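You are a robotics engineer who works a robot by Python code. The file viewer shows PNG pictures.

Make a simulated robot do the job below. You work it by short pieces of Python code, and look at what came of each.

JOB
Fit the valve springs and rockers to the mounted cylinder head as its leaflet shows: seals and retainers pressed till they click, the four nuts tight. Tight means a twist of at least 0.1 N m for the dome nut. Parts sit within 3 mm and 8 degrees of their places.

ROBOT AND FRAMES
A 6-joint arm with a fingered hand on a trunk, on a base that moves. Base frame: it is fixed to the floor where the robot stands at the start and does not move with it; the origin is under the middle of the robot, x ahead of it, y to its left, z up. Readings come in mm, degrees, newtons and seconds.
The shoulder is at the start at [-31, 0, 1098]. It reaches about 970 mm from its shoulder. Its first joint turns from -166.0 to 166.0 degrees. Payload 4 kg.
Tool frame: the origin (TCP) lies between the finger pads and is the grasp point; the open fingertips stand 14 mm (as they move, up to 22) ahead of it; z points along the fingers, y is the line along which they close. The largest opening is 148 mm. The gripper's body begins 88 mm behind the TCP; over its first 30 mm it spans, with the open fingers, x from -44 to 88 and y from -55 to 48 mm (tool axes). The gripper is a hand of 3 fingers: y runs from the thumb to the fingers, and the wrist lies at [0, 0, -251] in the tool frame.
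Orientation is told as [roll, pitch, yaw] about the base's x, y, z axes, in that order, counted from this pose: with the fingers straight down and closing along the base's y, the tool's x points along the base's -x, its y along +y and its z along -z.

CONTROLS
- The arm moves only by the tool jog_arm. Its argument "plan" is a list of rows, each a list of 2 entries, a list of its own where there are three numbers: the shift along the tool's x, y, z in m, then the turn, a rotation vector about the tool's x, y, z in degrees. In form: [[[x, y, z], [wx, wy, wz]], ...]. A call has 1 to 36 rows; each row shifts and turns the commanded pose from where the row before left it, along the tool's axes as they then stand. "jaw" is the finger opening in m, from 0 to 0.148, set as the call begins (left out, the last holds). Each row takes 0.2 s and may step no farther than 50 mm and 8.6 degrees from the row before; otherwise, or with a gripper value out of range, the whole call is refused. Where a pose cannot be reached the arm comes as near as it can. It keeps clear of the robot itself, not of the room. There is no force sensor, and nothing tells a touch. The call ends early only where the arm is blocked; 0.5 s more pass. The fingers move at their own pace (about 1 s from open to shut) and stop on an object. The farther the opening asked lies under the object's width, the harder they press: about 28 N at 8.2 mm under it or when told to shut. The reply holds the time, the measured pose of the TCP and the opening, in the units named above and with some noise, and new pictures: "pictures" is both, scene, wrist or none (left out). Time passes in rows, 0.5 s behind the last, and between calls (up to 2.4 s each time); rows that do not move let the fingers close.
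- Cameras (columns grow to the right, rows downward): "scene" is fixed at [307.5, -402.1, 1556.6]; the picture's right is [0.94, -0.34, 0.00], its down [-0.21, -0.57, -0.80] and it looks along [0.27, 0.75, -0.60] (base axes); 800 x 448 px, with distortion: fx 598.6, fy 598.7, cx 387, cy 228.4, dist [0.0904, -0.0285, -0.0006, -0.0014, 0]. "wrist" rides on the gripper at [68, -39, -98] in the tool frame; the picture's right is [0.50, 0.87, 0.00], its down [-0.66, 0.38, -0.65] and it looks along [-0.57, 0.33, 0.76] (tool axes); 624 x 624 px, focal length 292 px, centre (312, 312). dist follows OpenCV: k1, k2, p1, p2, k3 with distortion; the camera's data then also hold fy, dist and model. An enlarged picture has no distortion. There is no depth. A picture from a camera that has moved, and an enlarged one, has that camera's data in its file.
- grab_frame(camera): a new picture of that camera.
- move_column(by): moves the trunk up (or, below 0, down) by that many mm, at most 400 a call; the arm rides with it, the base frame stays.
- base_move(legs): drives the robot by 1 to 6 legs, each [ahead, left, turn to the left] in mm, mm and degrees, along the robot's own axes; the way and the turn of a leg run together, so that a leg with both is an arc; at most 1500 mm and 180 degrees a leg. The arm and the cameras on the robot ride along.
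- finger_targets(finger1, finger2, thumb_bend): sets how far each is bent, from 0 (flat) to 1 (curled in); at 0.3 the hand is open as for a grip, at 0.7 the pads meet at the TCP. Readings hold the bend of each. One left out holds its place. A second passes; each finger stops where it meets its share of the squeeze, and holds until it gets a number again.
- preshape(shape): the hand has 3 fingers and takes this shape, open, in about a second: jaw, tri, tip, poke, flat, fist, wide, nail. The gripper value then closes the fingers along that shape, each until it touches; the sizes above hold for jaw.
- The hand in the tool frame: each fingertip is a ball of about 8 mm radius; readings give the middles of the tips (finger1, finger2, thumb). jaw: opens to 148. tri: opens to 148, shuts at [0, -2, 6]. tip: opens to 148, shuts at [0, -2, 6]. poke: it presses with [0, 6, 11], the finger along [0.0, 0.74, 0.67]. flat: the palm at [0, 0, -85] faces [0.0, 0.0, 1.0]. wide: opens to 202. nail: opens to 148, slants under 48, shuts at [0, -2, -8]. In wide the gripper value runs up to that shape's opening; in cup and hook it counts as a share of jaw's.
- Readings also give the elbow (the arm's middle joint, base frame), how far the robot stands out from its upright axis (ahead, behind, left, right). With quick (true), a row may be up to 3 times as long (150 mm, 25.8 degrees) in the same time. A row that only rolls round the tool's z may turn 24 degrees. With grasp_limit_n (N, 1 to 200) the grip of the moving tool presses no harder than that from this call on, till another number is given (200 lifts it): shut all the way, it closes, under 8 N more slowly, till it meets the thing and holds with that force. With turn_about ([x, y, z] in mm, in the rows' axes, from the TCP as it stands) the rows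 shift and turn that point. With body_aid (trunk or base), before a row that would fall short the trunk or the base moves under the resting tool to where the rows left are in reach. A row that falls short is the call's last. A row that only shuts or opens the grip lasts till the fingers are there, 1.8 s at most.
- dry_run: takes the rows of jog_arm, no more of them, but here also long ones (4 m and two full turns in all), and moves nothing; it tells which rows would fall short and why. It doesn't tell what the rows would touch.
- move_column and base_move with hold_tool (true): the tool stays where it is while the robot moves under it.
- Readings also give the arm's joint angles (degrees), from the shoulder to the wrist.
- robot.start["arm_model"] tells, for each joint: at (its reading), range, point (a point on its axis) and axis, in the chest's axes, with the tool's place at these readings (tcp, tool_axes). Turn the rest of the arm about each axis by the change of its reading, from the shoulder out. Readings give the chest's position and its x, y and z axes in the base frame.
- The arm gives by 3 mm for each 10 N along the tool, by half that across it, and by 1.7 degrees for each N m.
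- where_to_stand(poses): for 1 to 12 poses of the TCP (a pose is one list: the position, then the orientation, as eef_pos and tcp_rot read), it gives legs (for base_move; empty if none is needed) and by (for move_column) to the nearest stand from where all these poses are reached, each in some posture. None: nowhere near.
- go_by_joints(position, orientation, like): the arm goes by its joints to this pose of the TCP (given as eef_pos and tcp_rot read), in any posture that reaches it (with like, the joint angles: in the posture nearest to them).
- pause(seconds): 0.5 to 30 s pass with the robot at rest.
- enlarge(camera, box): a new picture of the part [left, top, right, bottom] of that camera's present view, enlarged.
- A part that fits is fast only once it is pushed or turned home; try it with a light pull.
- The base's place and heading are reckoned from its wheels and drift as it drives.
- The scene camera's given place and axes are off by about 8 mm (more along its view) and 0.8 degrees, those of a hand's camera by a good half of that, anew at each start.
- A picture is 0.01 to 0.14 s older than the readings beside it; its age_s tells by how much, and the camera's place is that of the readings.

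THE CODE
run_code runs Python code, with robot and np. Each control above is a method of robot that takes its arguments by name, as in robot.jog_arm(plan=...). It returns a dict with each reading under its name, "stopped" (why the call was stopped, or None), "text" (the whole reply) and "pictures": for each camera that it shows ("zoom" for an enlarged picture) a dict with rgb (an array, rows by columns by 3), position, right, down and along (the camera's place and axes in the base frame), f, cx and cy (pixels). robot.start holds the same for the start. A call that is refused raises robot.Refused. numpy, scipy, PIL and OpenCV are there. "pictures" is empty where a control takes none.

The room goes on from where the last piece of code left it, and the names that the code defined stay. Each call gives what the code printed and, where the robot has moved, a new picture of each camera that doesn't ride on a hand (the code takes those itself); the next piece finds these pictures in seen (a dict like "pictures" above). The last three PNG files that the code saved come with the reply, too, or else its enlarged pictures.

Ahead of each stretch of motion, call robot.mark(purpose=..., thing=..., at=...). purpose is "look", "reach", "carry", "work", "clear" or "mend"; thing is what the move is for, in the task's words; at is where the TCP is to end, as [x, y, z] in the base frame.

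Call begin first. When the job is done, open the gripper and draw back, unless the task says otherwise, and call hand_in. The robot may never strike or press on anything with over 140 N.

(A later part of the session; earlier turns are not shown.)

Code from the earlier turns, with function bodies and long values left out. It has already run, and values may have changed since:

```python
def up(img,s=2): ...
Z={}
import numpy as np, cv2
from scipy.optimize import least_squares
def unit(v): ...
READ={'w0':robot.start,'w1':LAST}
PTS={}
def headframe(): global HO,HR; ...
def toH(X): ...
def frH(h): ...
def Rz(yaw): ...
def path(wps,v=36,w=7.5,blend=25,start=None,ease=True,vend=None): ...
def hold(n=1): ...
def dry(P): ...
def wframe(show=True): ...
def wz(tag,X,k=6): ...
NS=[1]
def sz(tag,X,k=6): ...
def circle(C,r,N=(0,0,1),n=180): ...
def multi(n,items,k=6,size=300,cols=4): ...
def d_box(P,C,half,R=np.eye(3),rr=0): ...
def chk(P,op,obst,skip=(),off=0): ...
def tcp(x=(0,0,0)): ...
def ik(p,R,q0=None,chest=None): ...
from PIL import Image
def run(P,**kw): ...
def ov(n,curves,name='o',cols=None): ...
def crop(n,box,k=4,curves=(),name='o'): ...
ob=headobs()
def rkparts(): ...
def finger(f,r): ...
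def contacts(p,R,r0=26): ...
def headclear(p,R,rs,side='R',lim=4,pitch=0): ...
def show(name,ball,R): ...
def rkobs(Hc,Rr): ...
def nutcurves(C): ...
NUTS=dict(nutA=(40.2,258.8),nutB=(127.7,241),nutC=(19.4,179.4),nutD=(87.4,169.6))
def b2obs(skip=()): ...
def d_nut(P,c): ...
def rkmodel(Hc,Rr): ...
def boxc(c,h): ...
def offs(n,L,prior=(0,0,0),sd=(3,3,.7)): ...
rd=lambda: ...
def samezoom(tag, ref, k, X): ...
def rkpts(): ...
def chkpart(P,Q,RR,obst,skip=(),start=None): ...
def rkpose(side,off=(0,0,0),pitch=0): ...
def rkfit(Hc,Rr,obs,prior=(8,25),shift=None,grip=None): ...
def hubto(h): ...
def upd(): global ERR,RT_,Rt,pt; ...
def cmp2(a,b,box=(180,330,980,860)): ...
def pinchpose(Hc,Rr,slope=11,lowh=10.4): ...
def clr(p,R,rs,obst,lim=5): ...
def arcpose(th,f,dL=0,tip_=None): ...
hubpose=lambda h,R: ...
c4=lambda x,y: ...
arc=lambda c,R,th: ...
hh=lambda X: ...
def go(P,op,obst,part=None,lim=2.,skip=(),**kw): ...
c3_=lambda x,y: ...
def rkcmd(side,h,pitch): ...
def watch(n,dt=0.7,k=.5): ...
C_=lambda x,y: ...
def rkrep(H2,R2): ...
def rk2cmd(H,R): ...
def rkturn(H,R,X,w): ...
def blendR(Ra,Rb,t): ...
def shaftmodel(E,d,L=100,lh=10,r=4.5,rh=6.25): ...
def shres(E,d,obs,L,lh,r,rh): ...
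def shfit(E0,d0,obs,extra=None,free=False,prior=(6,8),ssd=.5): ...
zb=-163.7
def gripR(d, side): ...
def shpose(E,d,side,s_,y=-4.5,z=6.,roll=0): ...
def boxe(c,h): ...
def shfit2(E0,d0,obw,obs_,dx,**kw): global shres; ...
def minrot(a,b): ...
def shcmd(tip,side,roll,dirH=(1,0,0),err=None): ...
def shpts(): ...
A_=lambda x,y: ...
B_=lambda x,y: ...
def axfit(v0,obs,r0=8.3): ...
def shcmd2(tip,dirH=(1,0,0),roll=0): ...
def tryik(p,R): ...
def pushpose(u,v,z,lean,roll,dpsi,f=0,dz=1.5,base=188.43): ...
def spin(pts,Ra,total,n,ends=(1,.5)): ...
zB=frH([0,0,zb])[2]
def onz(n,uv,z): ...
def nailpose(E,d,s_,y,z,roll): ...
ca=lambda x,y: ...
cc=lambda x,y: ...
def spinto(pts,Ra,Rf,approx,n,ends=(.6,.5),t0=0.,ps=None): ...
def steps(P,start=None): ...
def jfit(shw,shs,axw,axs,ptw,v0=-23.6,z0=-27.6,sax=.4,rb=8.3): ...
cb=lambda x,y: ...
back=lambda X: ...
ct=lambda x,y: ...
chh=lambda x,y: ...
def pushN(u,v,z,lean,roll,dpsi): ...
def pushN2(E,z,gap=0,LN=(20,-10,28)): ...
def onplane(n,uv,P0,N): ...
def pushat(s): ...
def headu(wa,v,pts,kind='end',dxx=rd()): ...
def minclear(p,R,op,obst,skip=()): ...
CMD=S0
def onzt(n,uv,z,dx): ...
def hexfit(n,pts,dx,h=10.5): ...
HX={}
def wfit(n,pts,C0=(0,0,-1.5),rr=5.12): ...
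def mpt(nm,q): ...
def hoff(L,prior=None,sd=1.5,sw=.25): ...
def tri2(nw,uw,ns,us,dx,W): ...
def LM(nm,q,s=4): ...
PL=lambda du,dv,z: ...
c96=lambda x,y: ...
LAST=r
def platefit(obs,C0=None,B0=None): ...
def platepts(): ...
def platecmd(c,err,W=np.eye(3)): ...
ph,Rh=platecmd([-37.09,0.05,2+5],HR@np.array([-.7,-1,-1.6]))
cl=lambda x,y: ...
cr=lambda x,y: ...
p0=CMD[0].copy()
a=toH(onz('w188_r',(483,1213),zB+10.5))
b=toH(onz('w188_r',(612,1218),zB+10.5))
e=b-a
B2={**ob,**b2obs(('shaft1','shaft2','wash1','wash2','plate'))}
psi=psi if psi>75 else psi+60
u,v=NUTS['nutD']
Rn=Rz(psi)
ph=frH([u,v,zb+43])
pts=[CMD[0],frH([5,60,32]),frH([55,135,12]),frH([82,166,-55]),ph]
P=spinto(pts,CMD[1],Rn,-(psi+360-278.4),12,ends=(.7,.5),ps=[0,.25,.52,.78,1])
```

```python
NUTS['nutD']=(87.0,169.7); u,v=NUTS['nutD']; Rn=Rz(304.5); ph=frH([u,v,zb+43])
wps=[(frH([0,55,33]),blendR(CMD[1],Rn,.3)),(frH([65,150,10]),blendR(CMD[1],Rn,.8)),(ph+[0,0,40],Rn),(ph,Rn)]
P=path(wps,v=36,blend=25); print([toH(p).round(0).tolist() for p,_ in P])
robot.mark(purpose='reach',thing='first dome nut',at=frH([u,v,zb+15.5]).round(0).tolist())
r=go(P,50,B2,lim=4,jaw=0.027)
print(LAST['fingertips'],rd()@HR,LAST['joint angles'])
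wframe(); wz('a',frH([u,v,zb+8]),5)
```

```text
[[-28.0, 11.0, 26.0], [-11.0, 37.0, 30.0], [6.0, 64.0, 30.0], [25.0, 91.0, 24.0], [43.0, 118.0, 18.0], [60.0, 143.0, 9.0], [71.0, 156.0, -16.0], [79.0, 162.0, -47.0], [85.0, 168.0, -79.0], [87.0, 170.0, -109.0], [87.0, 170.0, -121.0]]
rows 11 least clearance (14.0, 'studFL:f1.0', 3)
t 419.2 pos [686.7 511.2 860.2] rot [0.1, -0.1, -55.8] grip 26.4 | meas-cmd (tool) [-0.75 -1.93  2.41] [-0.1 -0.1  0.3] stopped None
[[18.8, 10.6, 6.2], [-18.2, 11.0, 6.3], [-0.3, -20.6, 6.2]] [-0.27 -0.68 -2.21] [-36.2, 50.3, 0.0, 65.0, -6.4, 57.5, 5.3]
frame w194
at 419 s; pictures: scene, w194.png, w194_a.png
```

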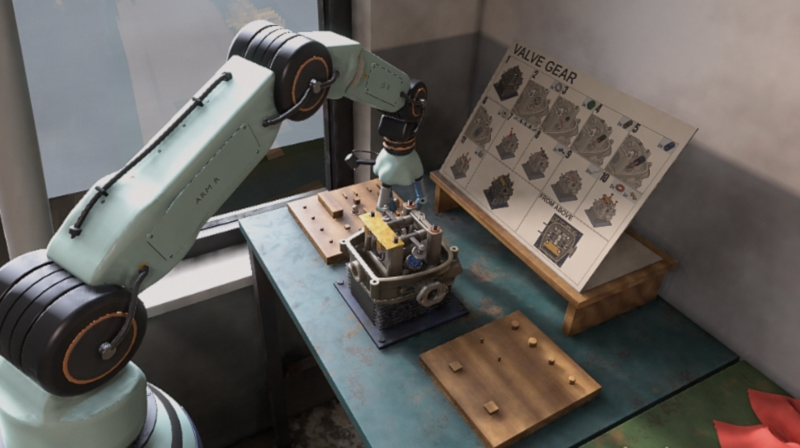

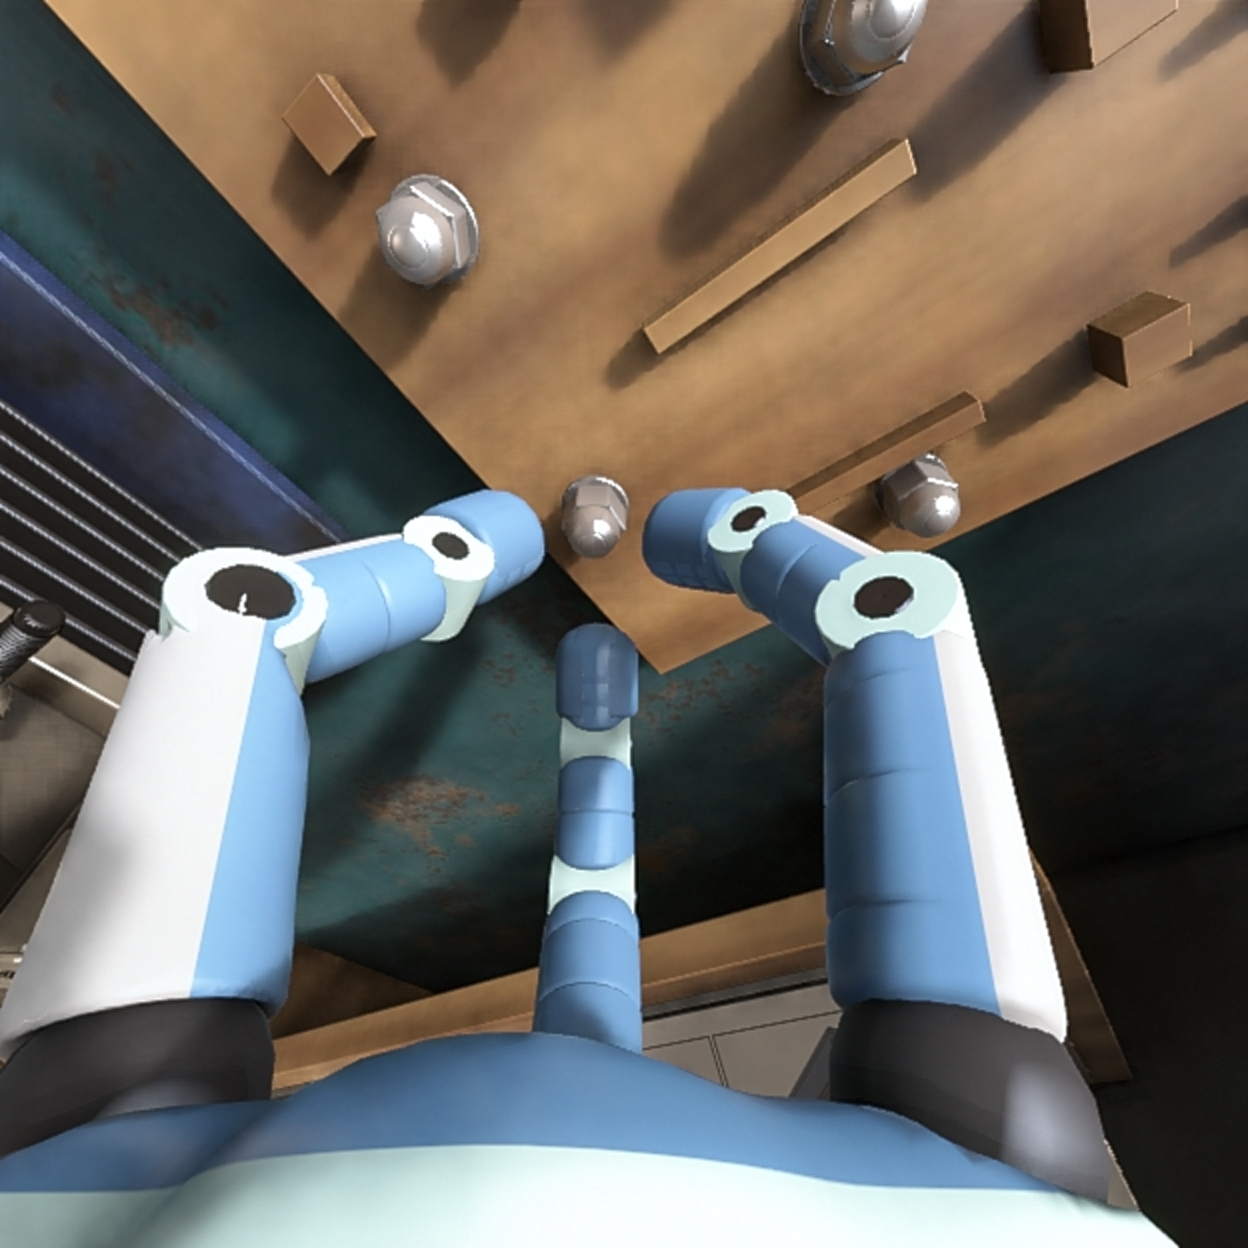

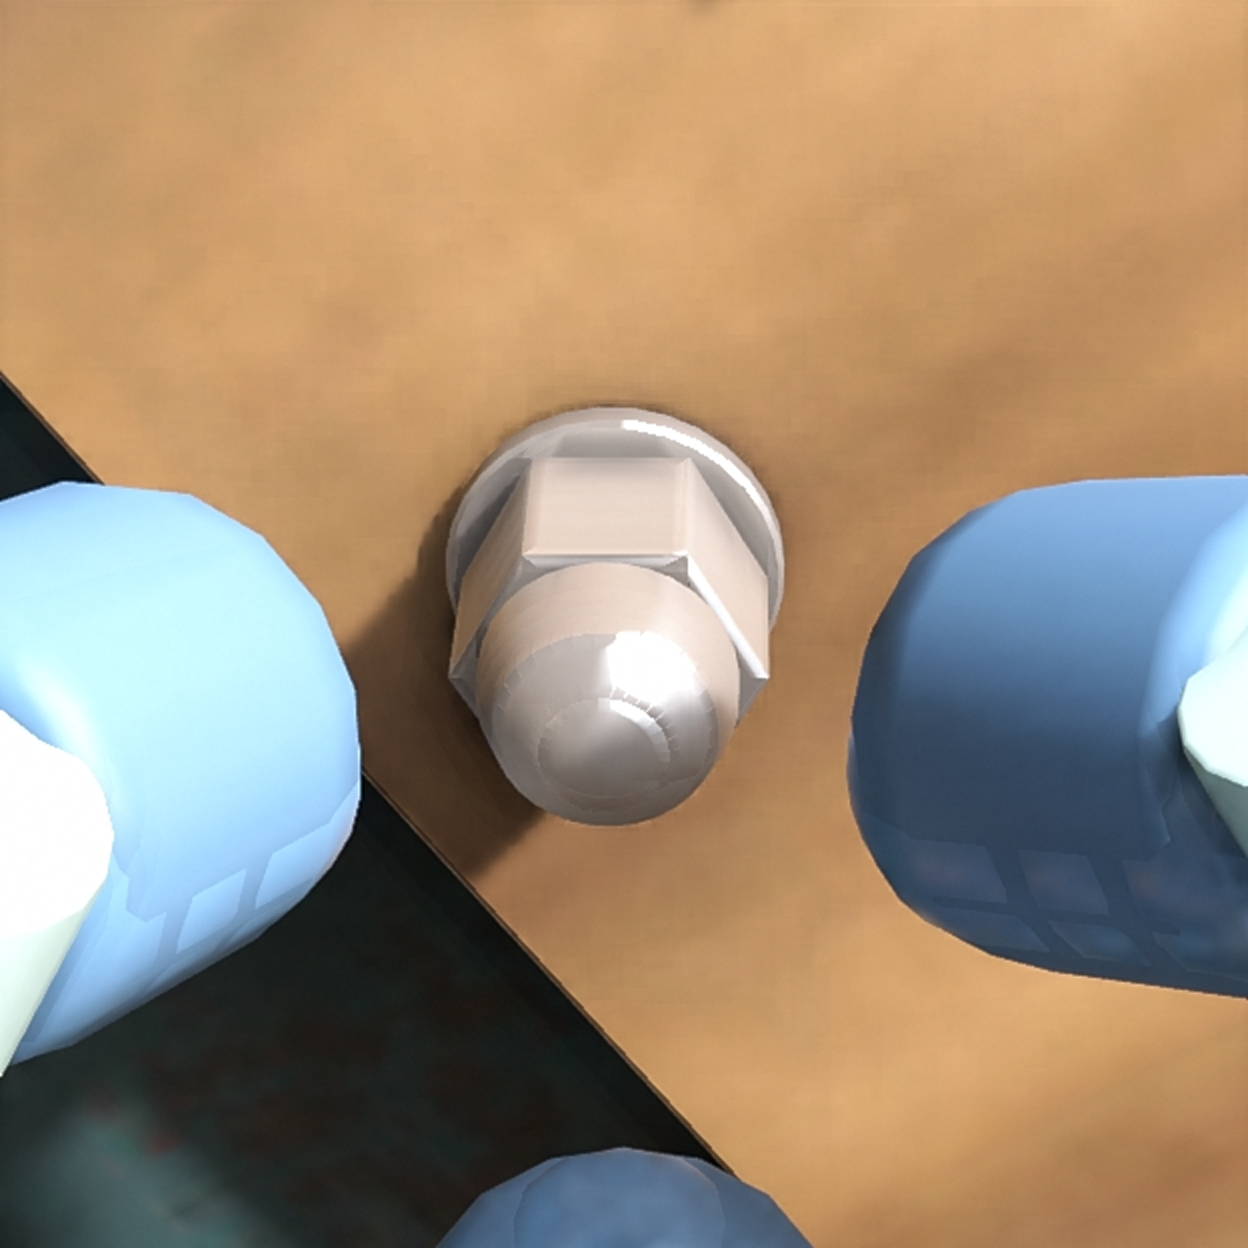

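```python
dxx=rd(); wa='w194_a'
x=hexfit(wa,[(523,555),(688,552),(449,678),(769,678)],dxx)
for h in (1.5,2,2.5): print(h,toH((onzt(wa,(531,460),zB+h,dxx)+onzt(wa,(690,458),zB+h,dxx))/2).round(2))
print('top edge',toH((onzt(wa,(523,555),zB+10.5,dxx)+onzt(wa,(688,552),zB+10.5,dxx))/2).round(2))
print('flange near',np.linalg.norm(toH(onzt(wa,(615,407),zB,dxx))[:2]-x[:2]),'width',np.linalg.norm(onzt(wa,(447,570),zB+.7,dxx)-onzt(wa,(785,570),zB+.7,dxx)))
print('true tcp',toH(CMD[0]+dxx))
wz('c',frH([*NUTS['nutC'],zb+8]),6)
```

```text
hex centre [ 83.73 170.28] R 7.07 corner az 26.3 rms 1.44
1.5 [  80.39  172.5  -162.2 ]
2 [  80.19  172.67 -161.7 ]
2.5 [  79.99  172.83 -161.2 ]
top edge [  80.79  172.28 -153.2 ]
flange near 6.177677021926498 width 18.029347149175912
true tcp [  86.73  169.02 -122.91]
at 419 s; pictures: w194_c.png
```

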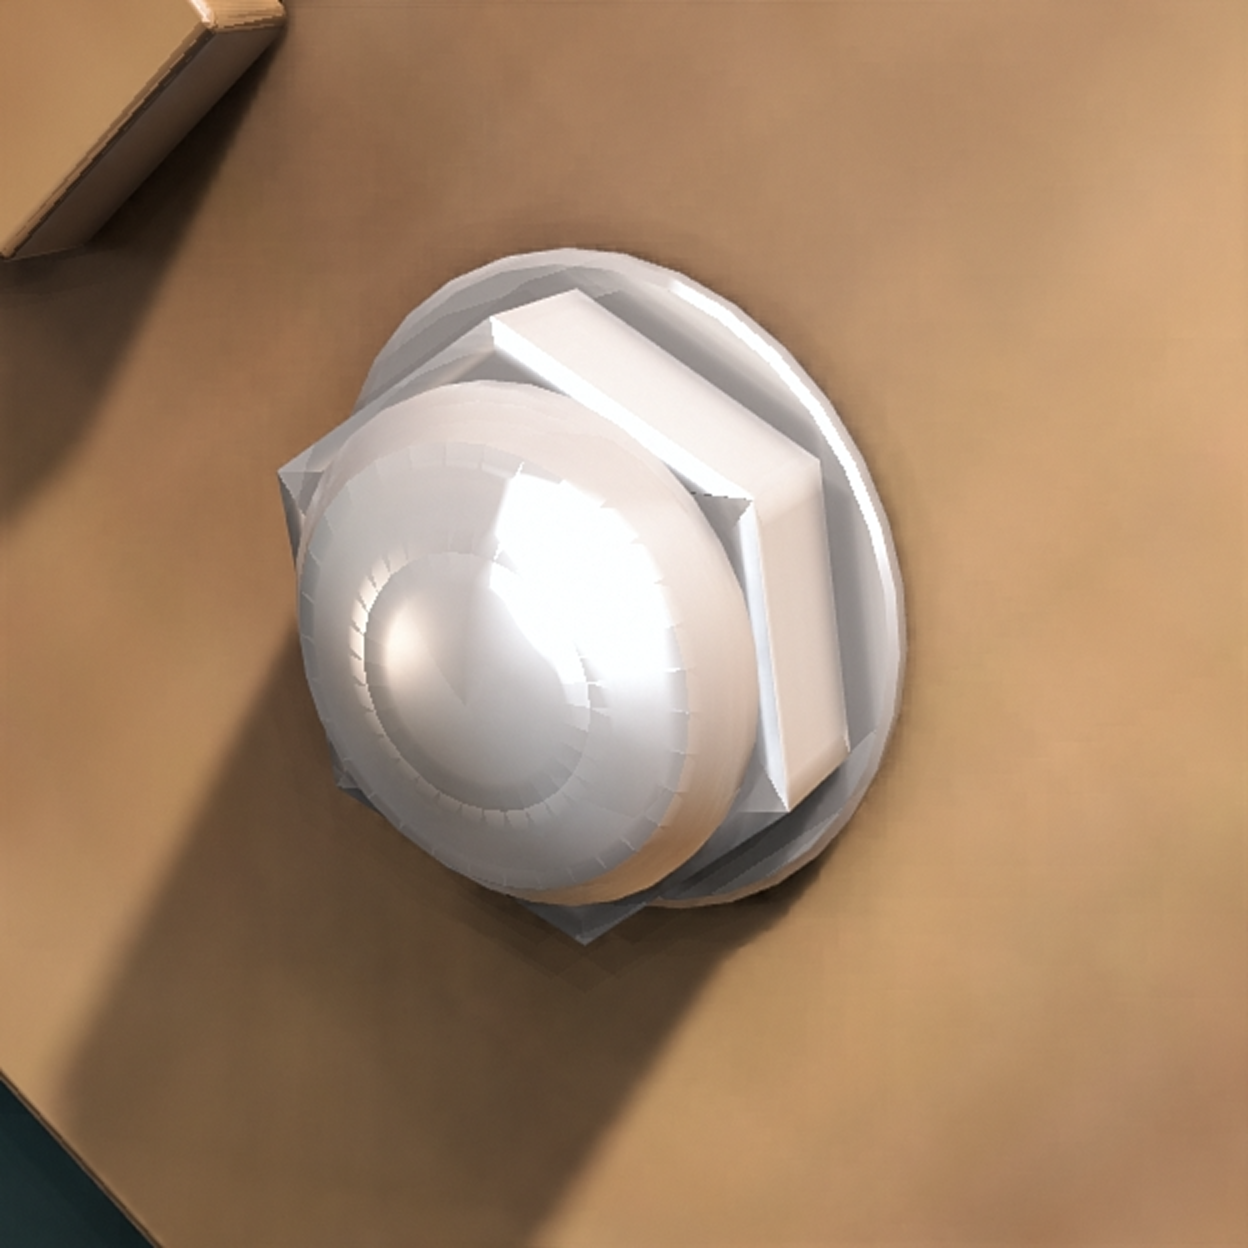

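```python
def hexfit(n,pts,dx,h=11.2,c0=None):
    X=np.array([toH(onzt(n,q,zB+h,dx))[:2] for q in pts]); c0=X.mean(0) if c0 is None else np.array(c0,float)
    def f(x):
        a=np.degrees(np.arctan2(*(X-x[:2]).T[::-1])); k=np.round((a-x[3])/60); t=np.radians(x[3]+60*k)
        return (x[:2]+x[2]*np.c_[np.cos(t),np.sin(t)]-X).ravel()
    a0=np.degrees(np.arctan2(*(X[0]-c0)[::-1])); s=least_squares(f,[*c0,8.05,a0]); print('hex centre',s.x[:2].round(2),'R',s.x[2].round(2),'corner az',round(s.x[3]%60,1),'rms',s.fun.std().round(2)); return s.x
x=hexfit(wa,[(523,555),(688,552),(449,678),(769,678)],dxx,c0=(86.5,169))
print('flange near',np.linalg.norm(toH(onzt(wa,(615,407),zB,dxx))[:2]-x[:2]))
HX['nutC']=hexfit('w194_c',[(491,318),(753,499),(788,811),(586,944),(338,784),(279,470)],dxx); NUTS['nutC']=tuple(HX['nutC'][:2])
assert abs(x[2]-8.05)<.3
tgt=frH([x[0],x[1],zb+15.3]); d=tgt-(CMD[0]+dxx); print(d@HR); d[2]+=-.0
p0=CMD[0].copy(); e=np.array([0,0,1.])*(-.9)   # the arm's sag gets less on a short way down
r=run([(p0+d*np.array([a,a,b])+e*b,Rn) for a,b in ((.7,.25),(1,.6),(1,.88),(1,1))])
print(LAST['fingertips'],rd()@HR,toH(CMD[0]+rd())[2]-zb)
r=run(hold(4),jaw=0.0,grasp_limit_n=10)
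print(LAST['fingertips'],rd()@HR)
wframe(False); wz('a',tcp([0,0,7]),5)
```

```text
hex centre [ 86.33 168.58] R 8.12 corner az 56.2 rms 0.05
flange near 9.282939101359341
hex centre [ 18.35 177.77] R 8.1 corner az 23.4 rms 0.02
[ -0.39  -0.44 -25.49]
t 420.3 pos [686.4 511.  835.6] rot [0.1, -0.1, -55.8] grip 26.4 | meas-cmd (tool) [-0.53 -1.75  0.62] [-0.1 -0.1  0.3] stopped None
[[18.8, 10.6, 6.2], [-18.2, 11.0, 6.3], [-0.3, -20.6, 6.2]] [-0.2  -0.4  -0.42] 16.192340827962255
t 422.1 pos [686.3 511.  835.4] rot [0.1, -0.1, -55.8] grip 10.0 | meas-cmd (tool) [-0.47 -1.83  0.82] [-0.1 -0.1  0.3] stopped None
[[11.5, 7.2, 6.3], [-10.8, 6.0, 4.6], [0.1, -11.5, 6.4]] [-0.3  -0.38 -0.62]
frame w195
at 422 s; pictures: scene, w195_a.png
```

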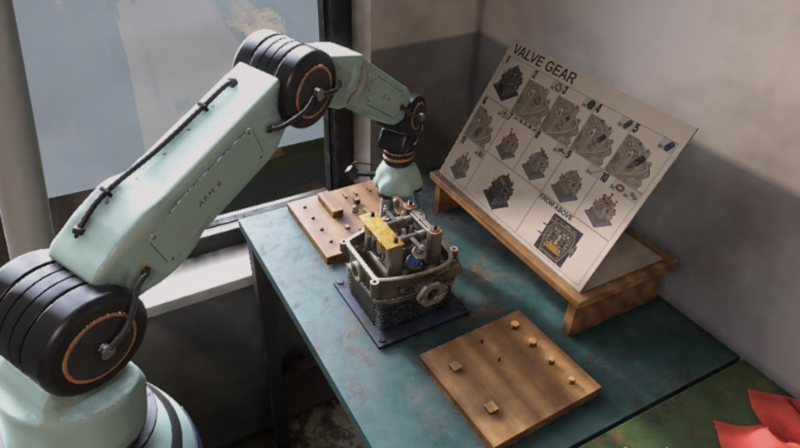

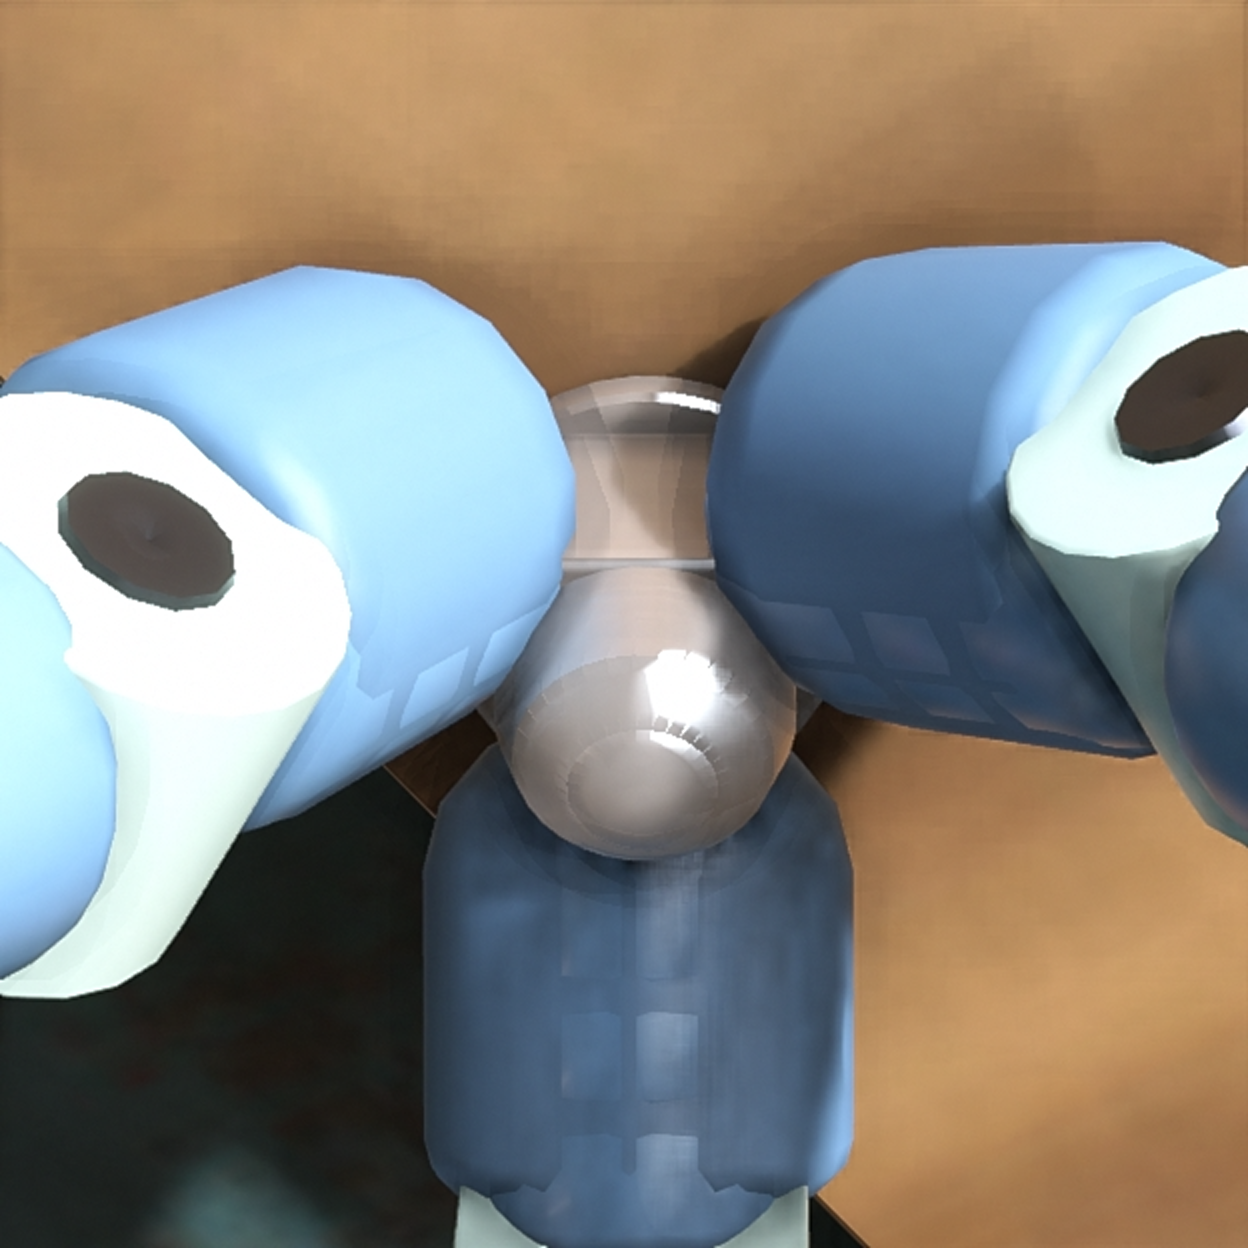

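```python
def nutmodel(C,N,az=0,R=None):
    """C: middle of the nut's base; N: its axis (up); corners from tool azimuth az"""
    R=CMD[1] if R is None else R; a=unit(R[:,0]-N*(R[:,0]@N)); b=np.cross(a,N); t=np.radians(az+60*np.arange(7))
    hx=8.1*(np.cos(t)[:,None]*a+np.sin(t)[:,None]*b)
    return [circle(C,9.1,N),C+N*2+hx,C+N*11.2+hx,circle(C+N*18.3,3.25,N)]
p0=CMD[0].copy(); Rf=Rz(97); ph=PTS['studNR']+[0,0,16+5]-HR@np.array([-1.2,-.6,-1.4])
P=[(p0+[0,0,z],Rn) for z in (3,12)]
pts=[P[-1][0],frH([80,162,-60]),frH([55,125,25]),frH([5,45,48]),frH([-31,-30,40]),ph]
P+=spinto(pts,Rn,Rf,-152.5,19,ends=(.8,.5),ps=[0,.2,.45,.68,.88,1]); print(steps(P),[toH(p).round(0).tolist() for p,_ in P])
NQ=np.array([[0,0,16.]]+[[9*np.cos(t),9*np.sin(t),15] for t in np.radians(np.arange(0,360,45))]); NRr=np.ones(len(NQ))
robot.mark(purpose='carry',thing='first dome nut',at=(PTS['studNR']+[0,0,12]).round(0).tolist())
r=go(P,9,B2,part=(NQ,NRr),skip=('nutD','board2'),lim=4)
print(LAST['fingertips'],rd()@HR,LAST['joint angles'])
wframe(); wz('a',tcp([0,0,14]),5); sz('g',frH([-30,-30,0]),6)
```

```text
(np.float64(25.76015067687462), np.float64(8.333333333333346)) [[87.0, 169.0, -144.0], [87.0, 169.0, -135.0], [86.0, 169.0, -119.0], [85.0, 168.0, -98.0], [82.0, 165.0, -78.0], [80.0, 161.0, -57.0], [76.0, 156.0, -36.0], [72.0, 150.0, -16.0], [66.0, 142.0, 4.0], [59.0, 131.0, 19.0], [50.0, 117.0, 31.0], [38.0, 100.0, 40.0], [25.0, 80.0, 44.0], [13.0, 59.0, 47.0], [1.0, 37.0, 48.0], [-11.0, 14.0, 48.0], [-21.0, -9.0, 46.0], [-29.0, -26.0, 42.0], [-34.0, -37.0, 35.0], [-36.0, -40.0, 27.0], [-36.0, -39.0, 22.0]]
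rows 21 least clearance (10.0, 'studNR:f0.0', 20)
part clearance (5.4, 'studNR', 19)
t 426.7 pos [ 596.1  288.1 1003.9] rot [0.0, 0.0, 97.2] grip 10.2 | meas-cmd (tool) [-0.17  0.9   1.77] [ 0.   0.  -0.2] stopped None
[[11.5, 7.2, 6.3], [-10.8, 6.0, 4.6], [0.1, -11.1, 6.2]] [ 0.24  1.03 -1.57] [-20.7, 11.5, 0.0, 107.4, -3.9, 52.8, -164.0]
frame w196
s106_g
at 427 s; pictures: scene, w196.png, w196_a.png, s106_g.png
```

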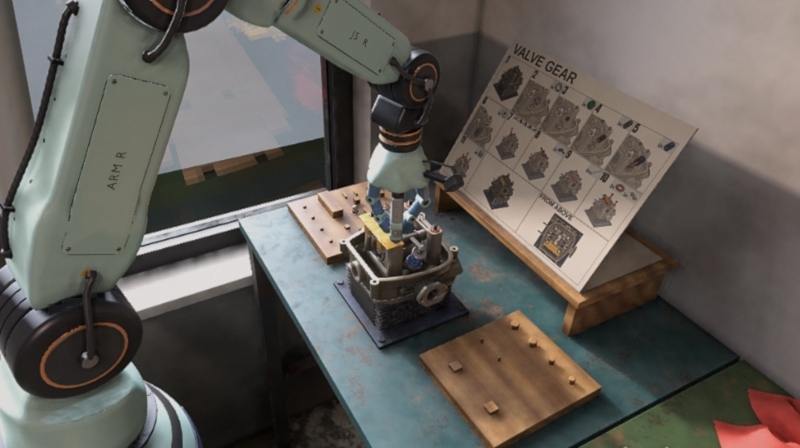

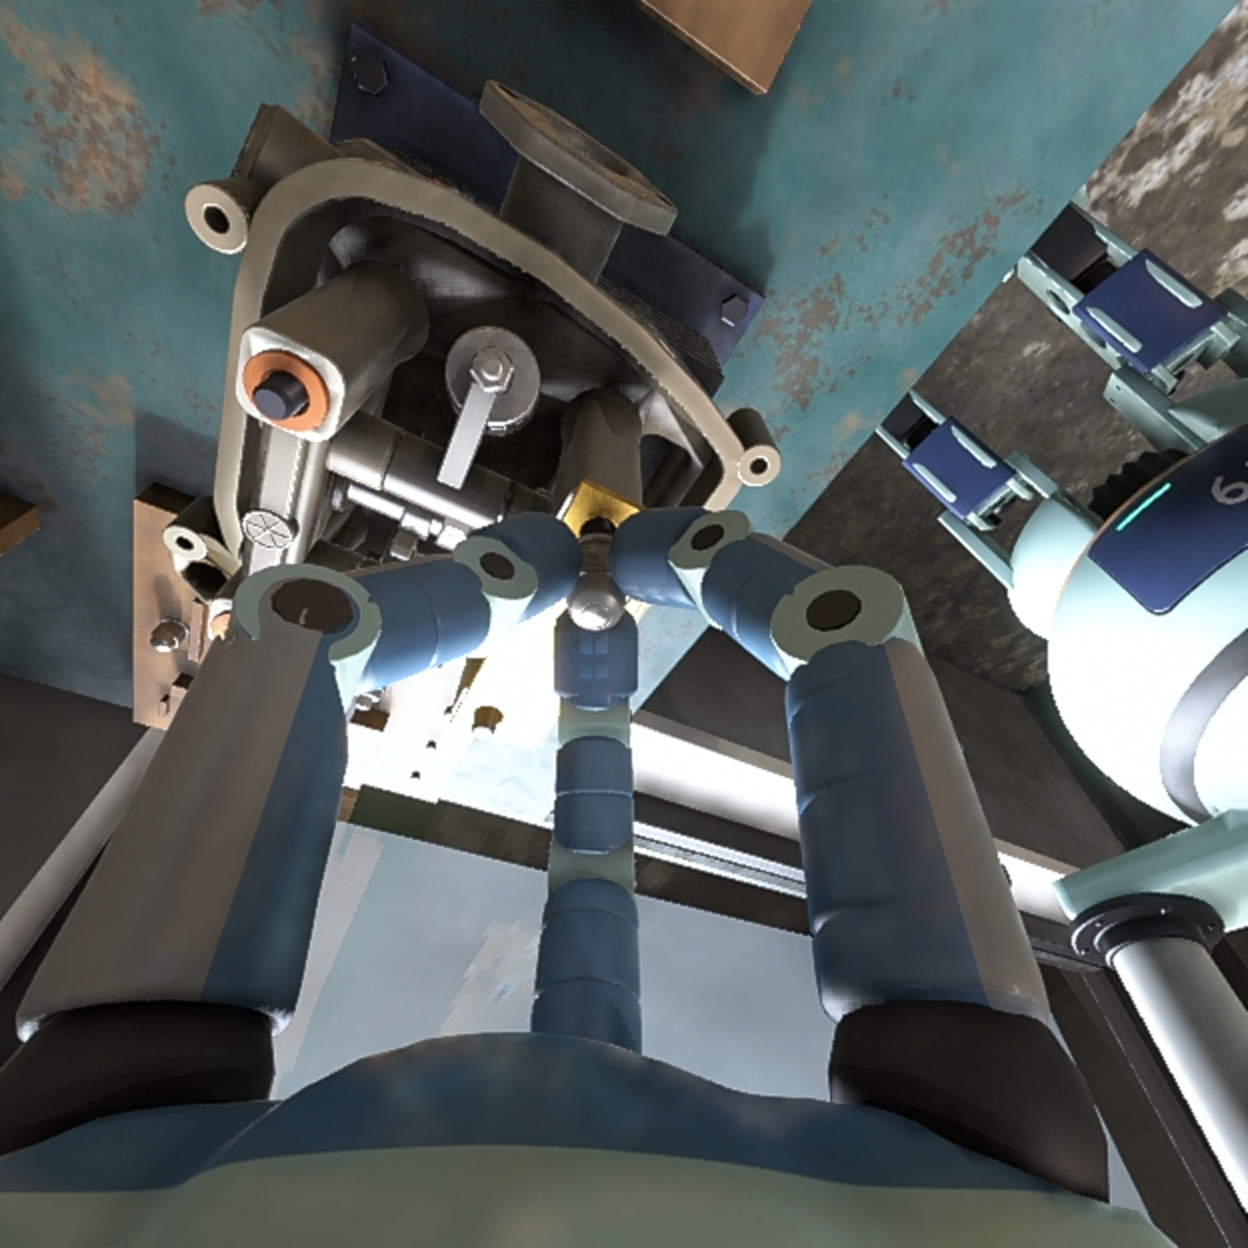

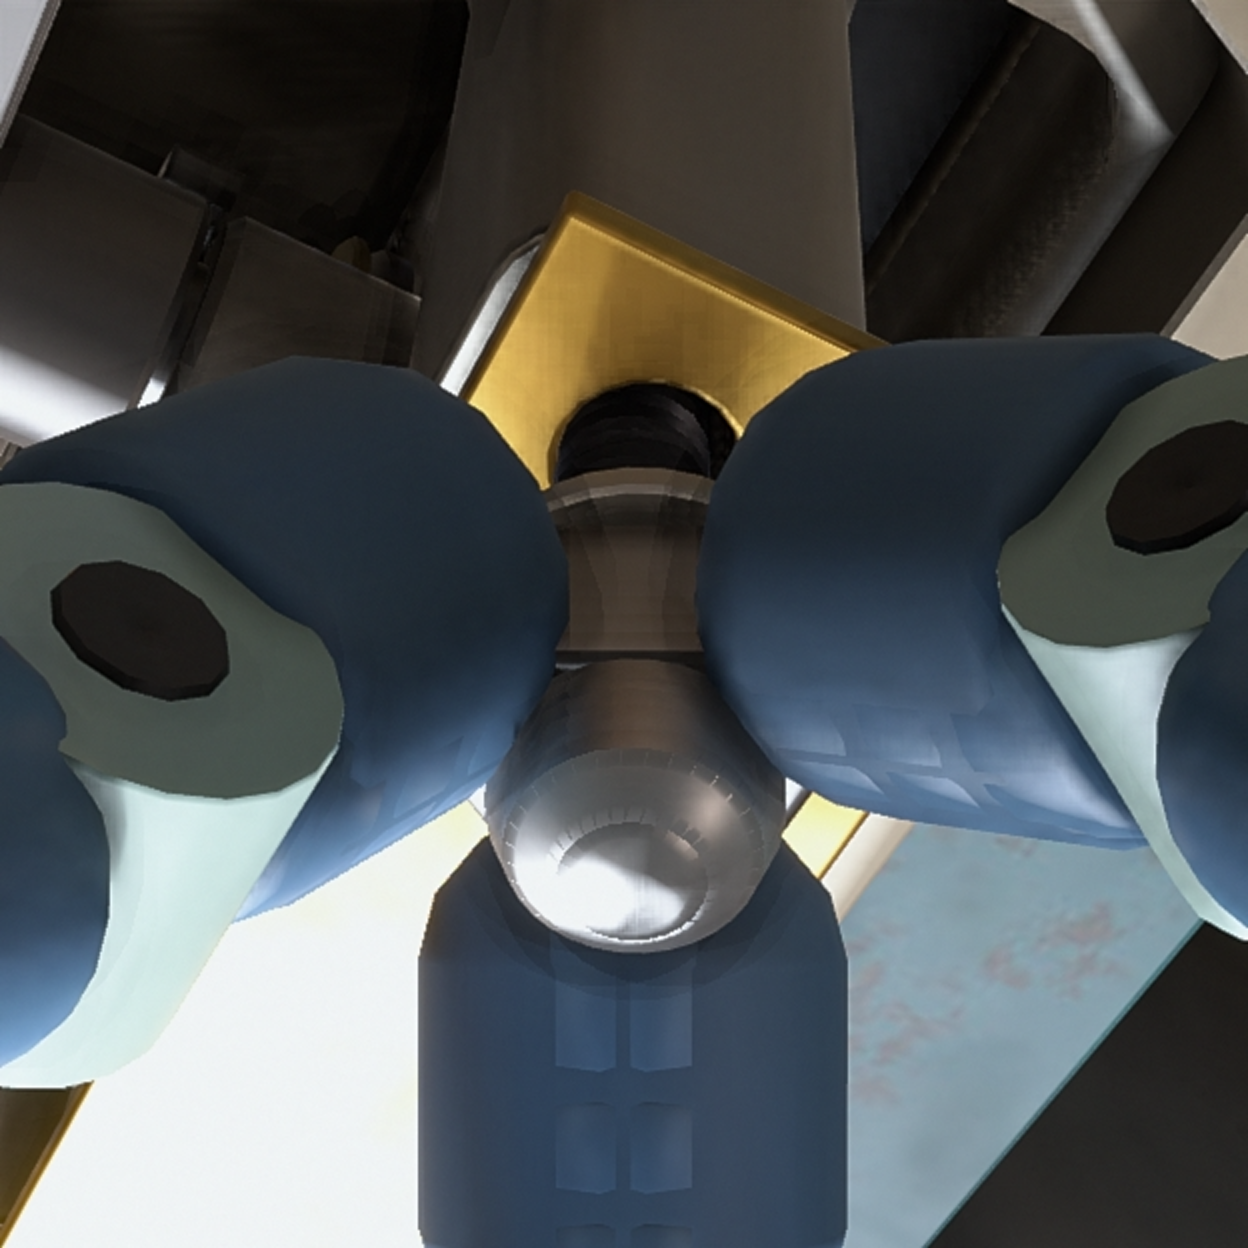

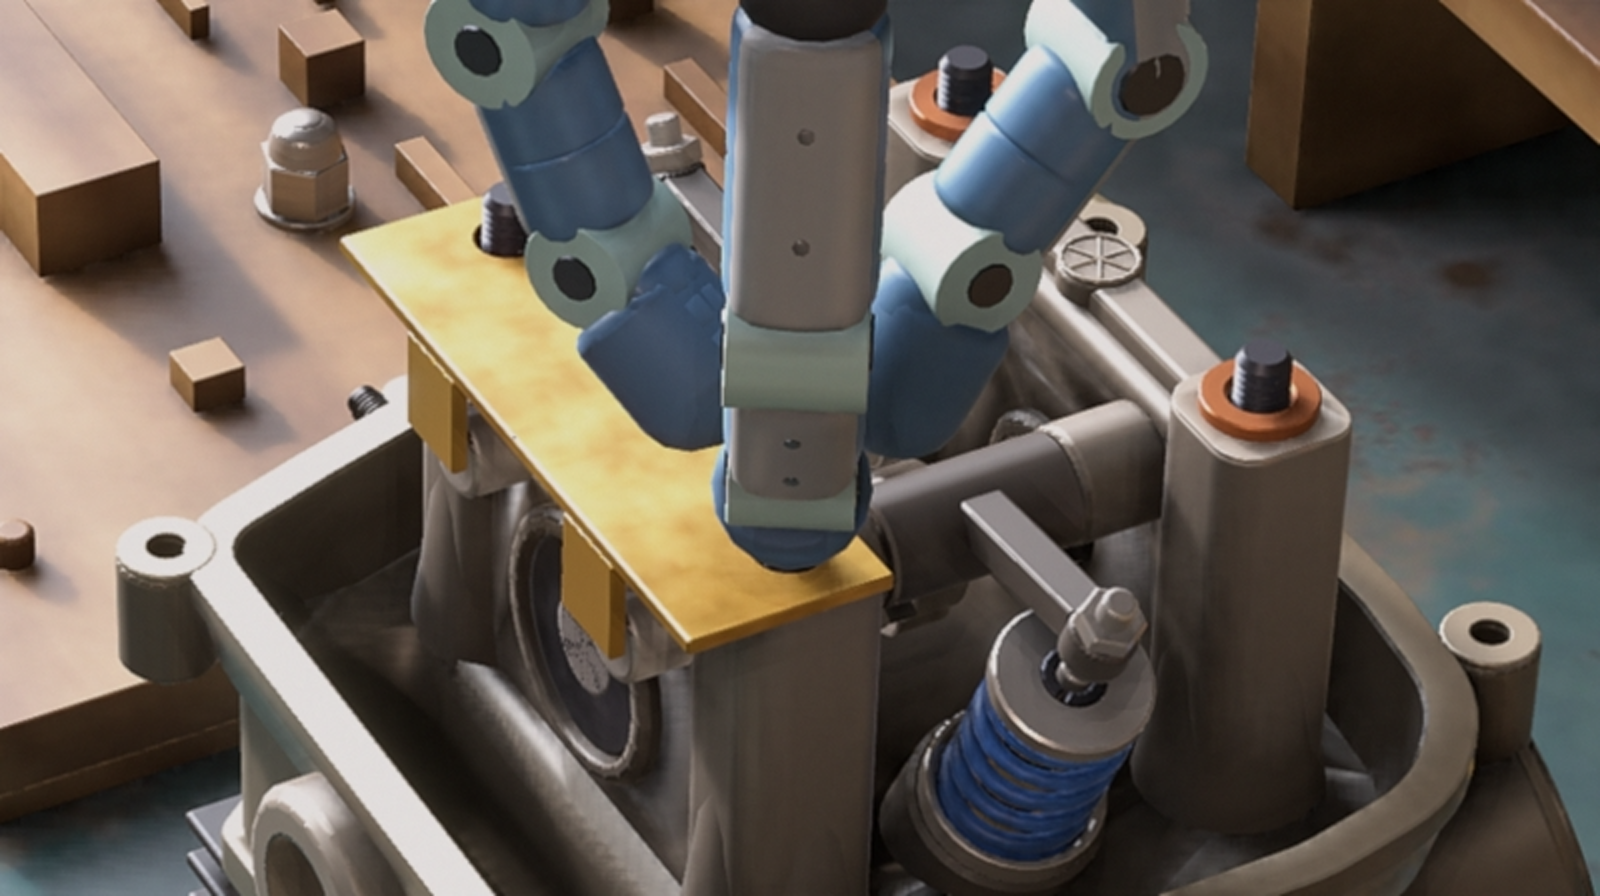

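```python
multi('wrist',[(k,PTS[k]) for k in ('studFR','star','earNR','earFR')],k=6,size=400,cols=2)
R=CMD[1]; ov('w195_a',nutmodel(READ and (frH([0,0,0])*0+tcp([0,0,16])),-R[:,2],0),'tmp0')
crop('w196_a',(440,420,840,1000),2,nutmodel(tcp([0,0,16]),-R[:,2],0),'c196')
crop('w194_a',(400,370,830,860),2,[c-dxx for c in nutmodel(frH([86.33,168.58,zb]),np.array([0,0,1.]),0,Rn)],'c194')
```

```text
at 427 s; pictures: tmp0.png, c196.png, c194.png
```

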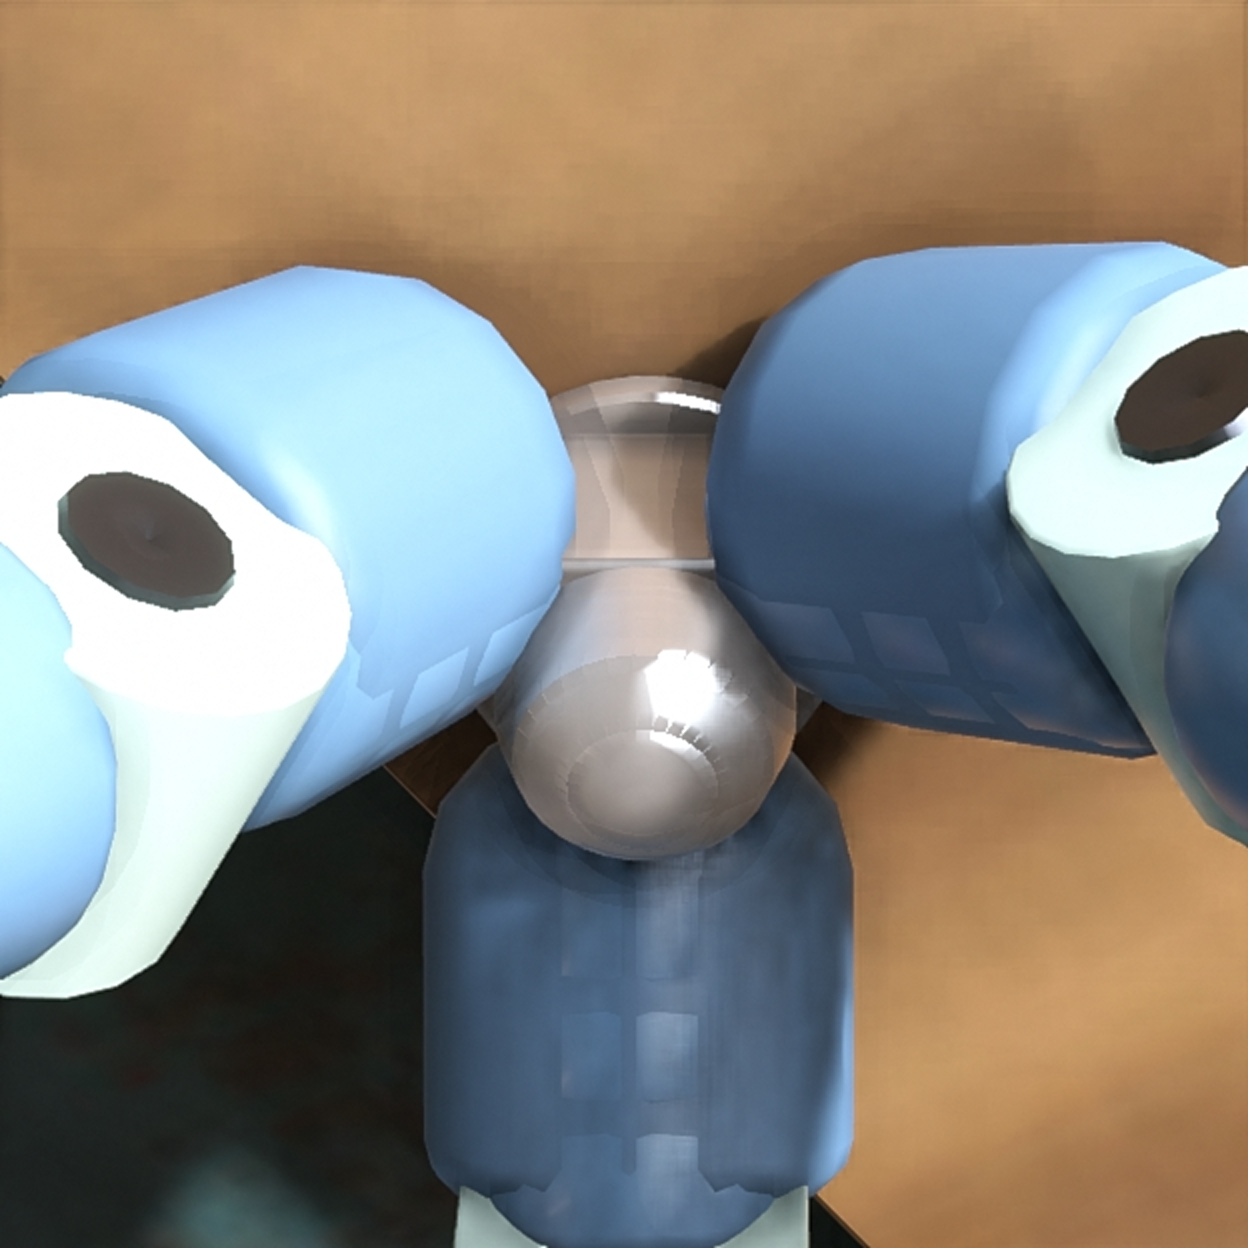

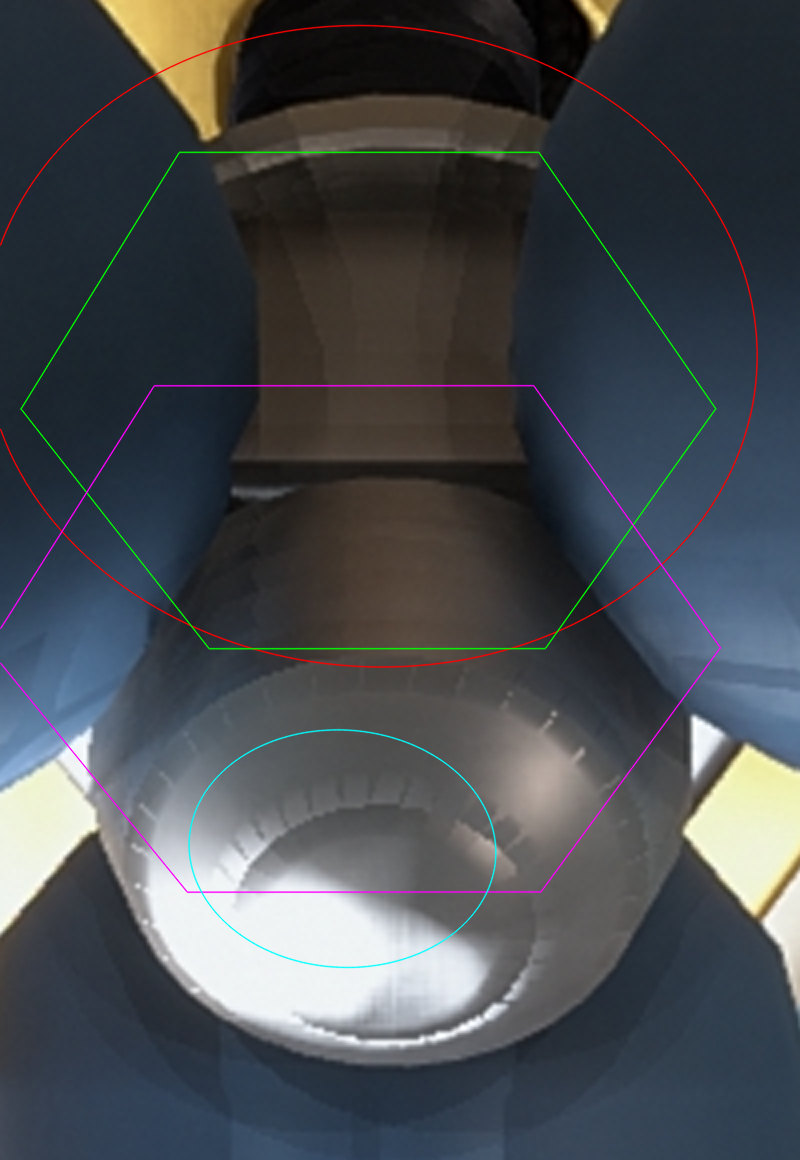

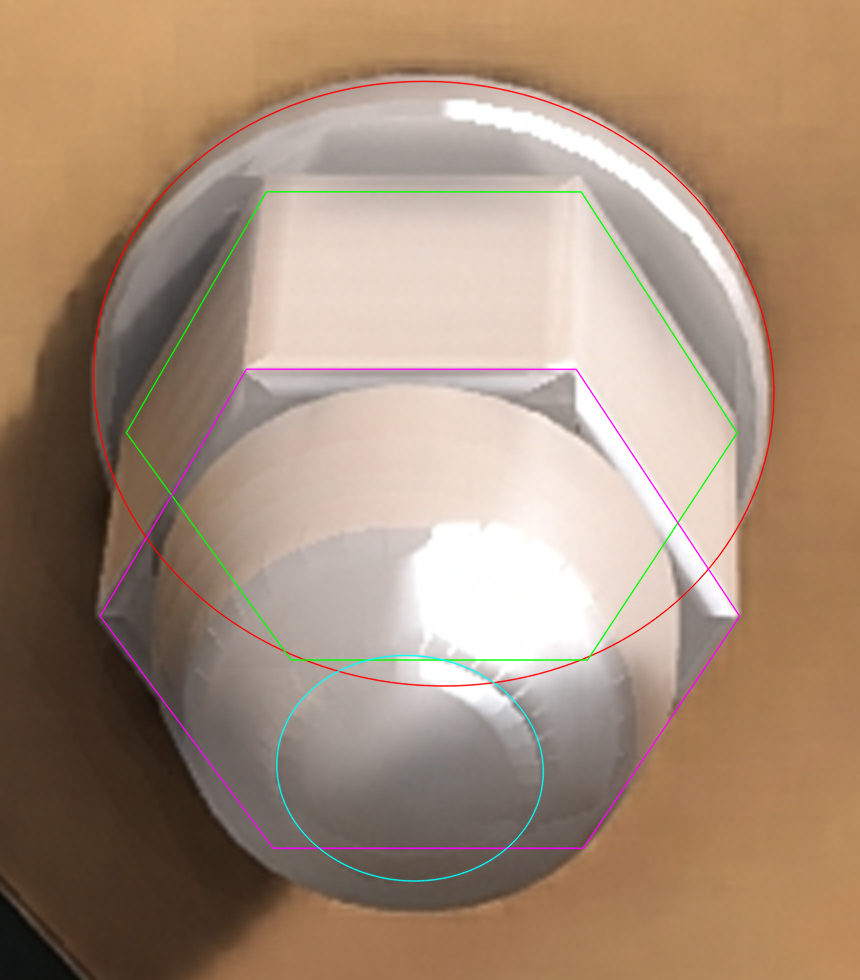

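```python
def strip(n,y,x0,x1,k=8,h=24):
    a=np.ascontiguousarray(up(Z[n]['rgb'])).astype(np.uint8)[y-h:y+h,x0:x1]; return cv2.resize(a,None,fx=k,fy=k,interpolation=cv2.INTER_CUBIC)
rows=[np.hstack([strip('w194_a',690,455,505),strip('w194_a',690,715,765)]),np.hstack([strip('w195_a',715,470,520),strip('w195_a',715,770,820)]),np.hstack([strip('w196_a',805,462,512),strip('w196_a',805,760,810)])]
Image.fromarray(np.vstack(rows)).save('strips196.png')
Image.open('multi.png').save('multi196.png')
```

```text
at 427 s; pictures: strips196.png, multi196.png
```

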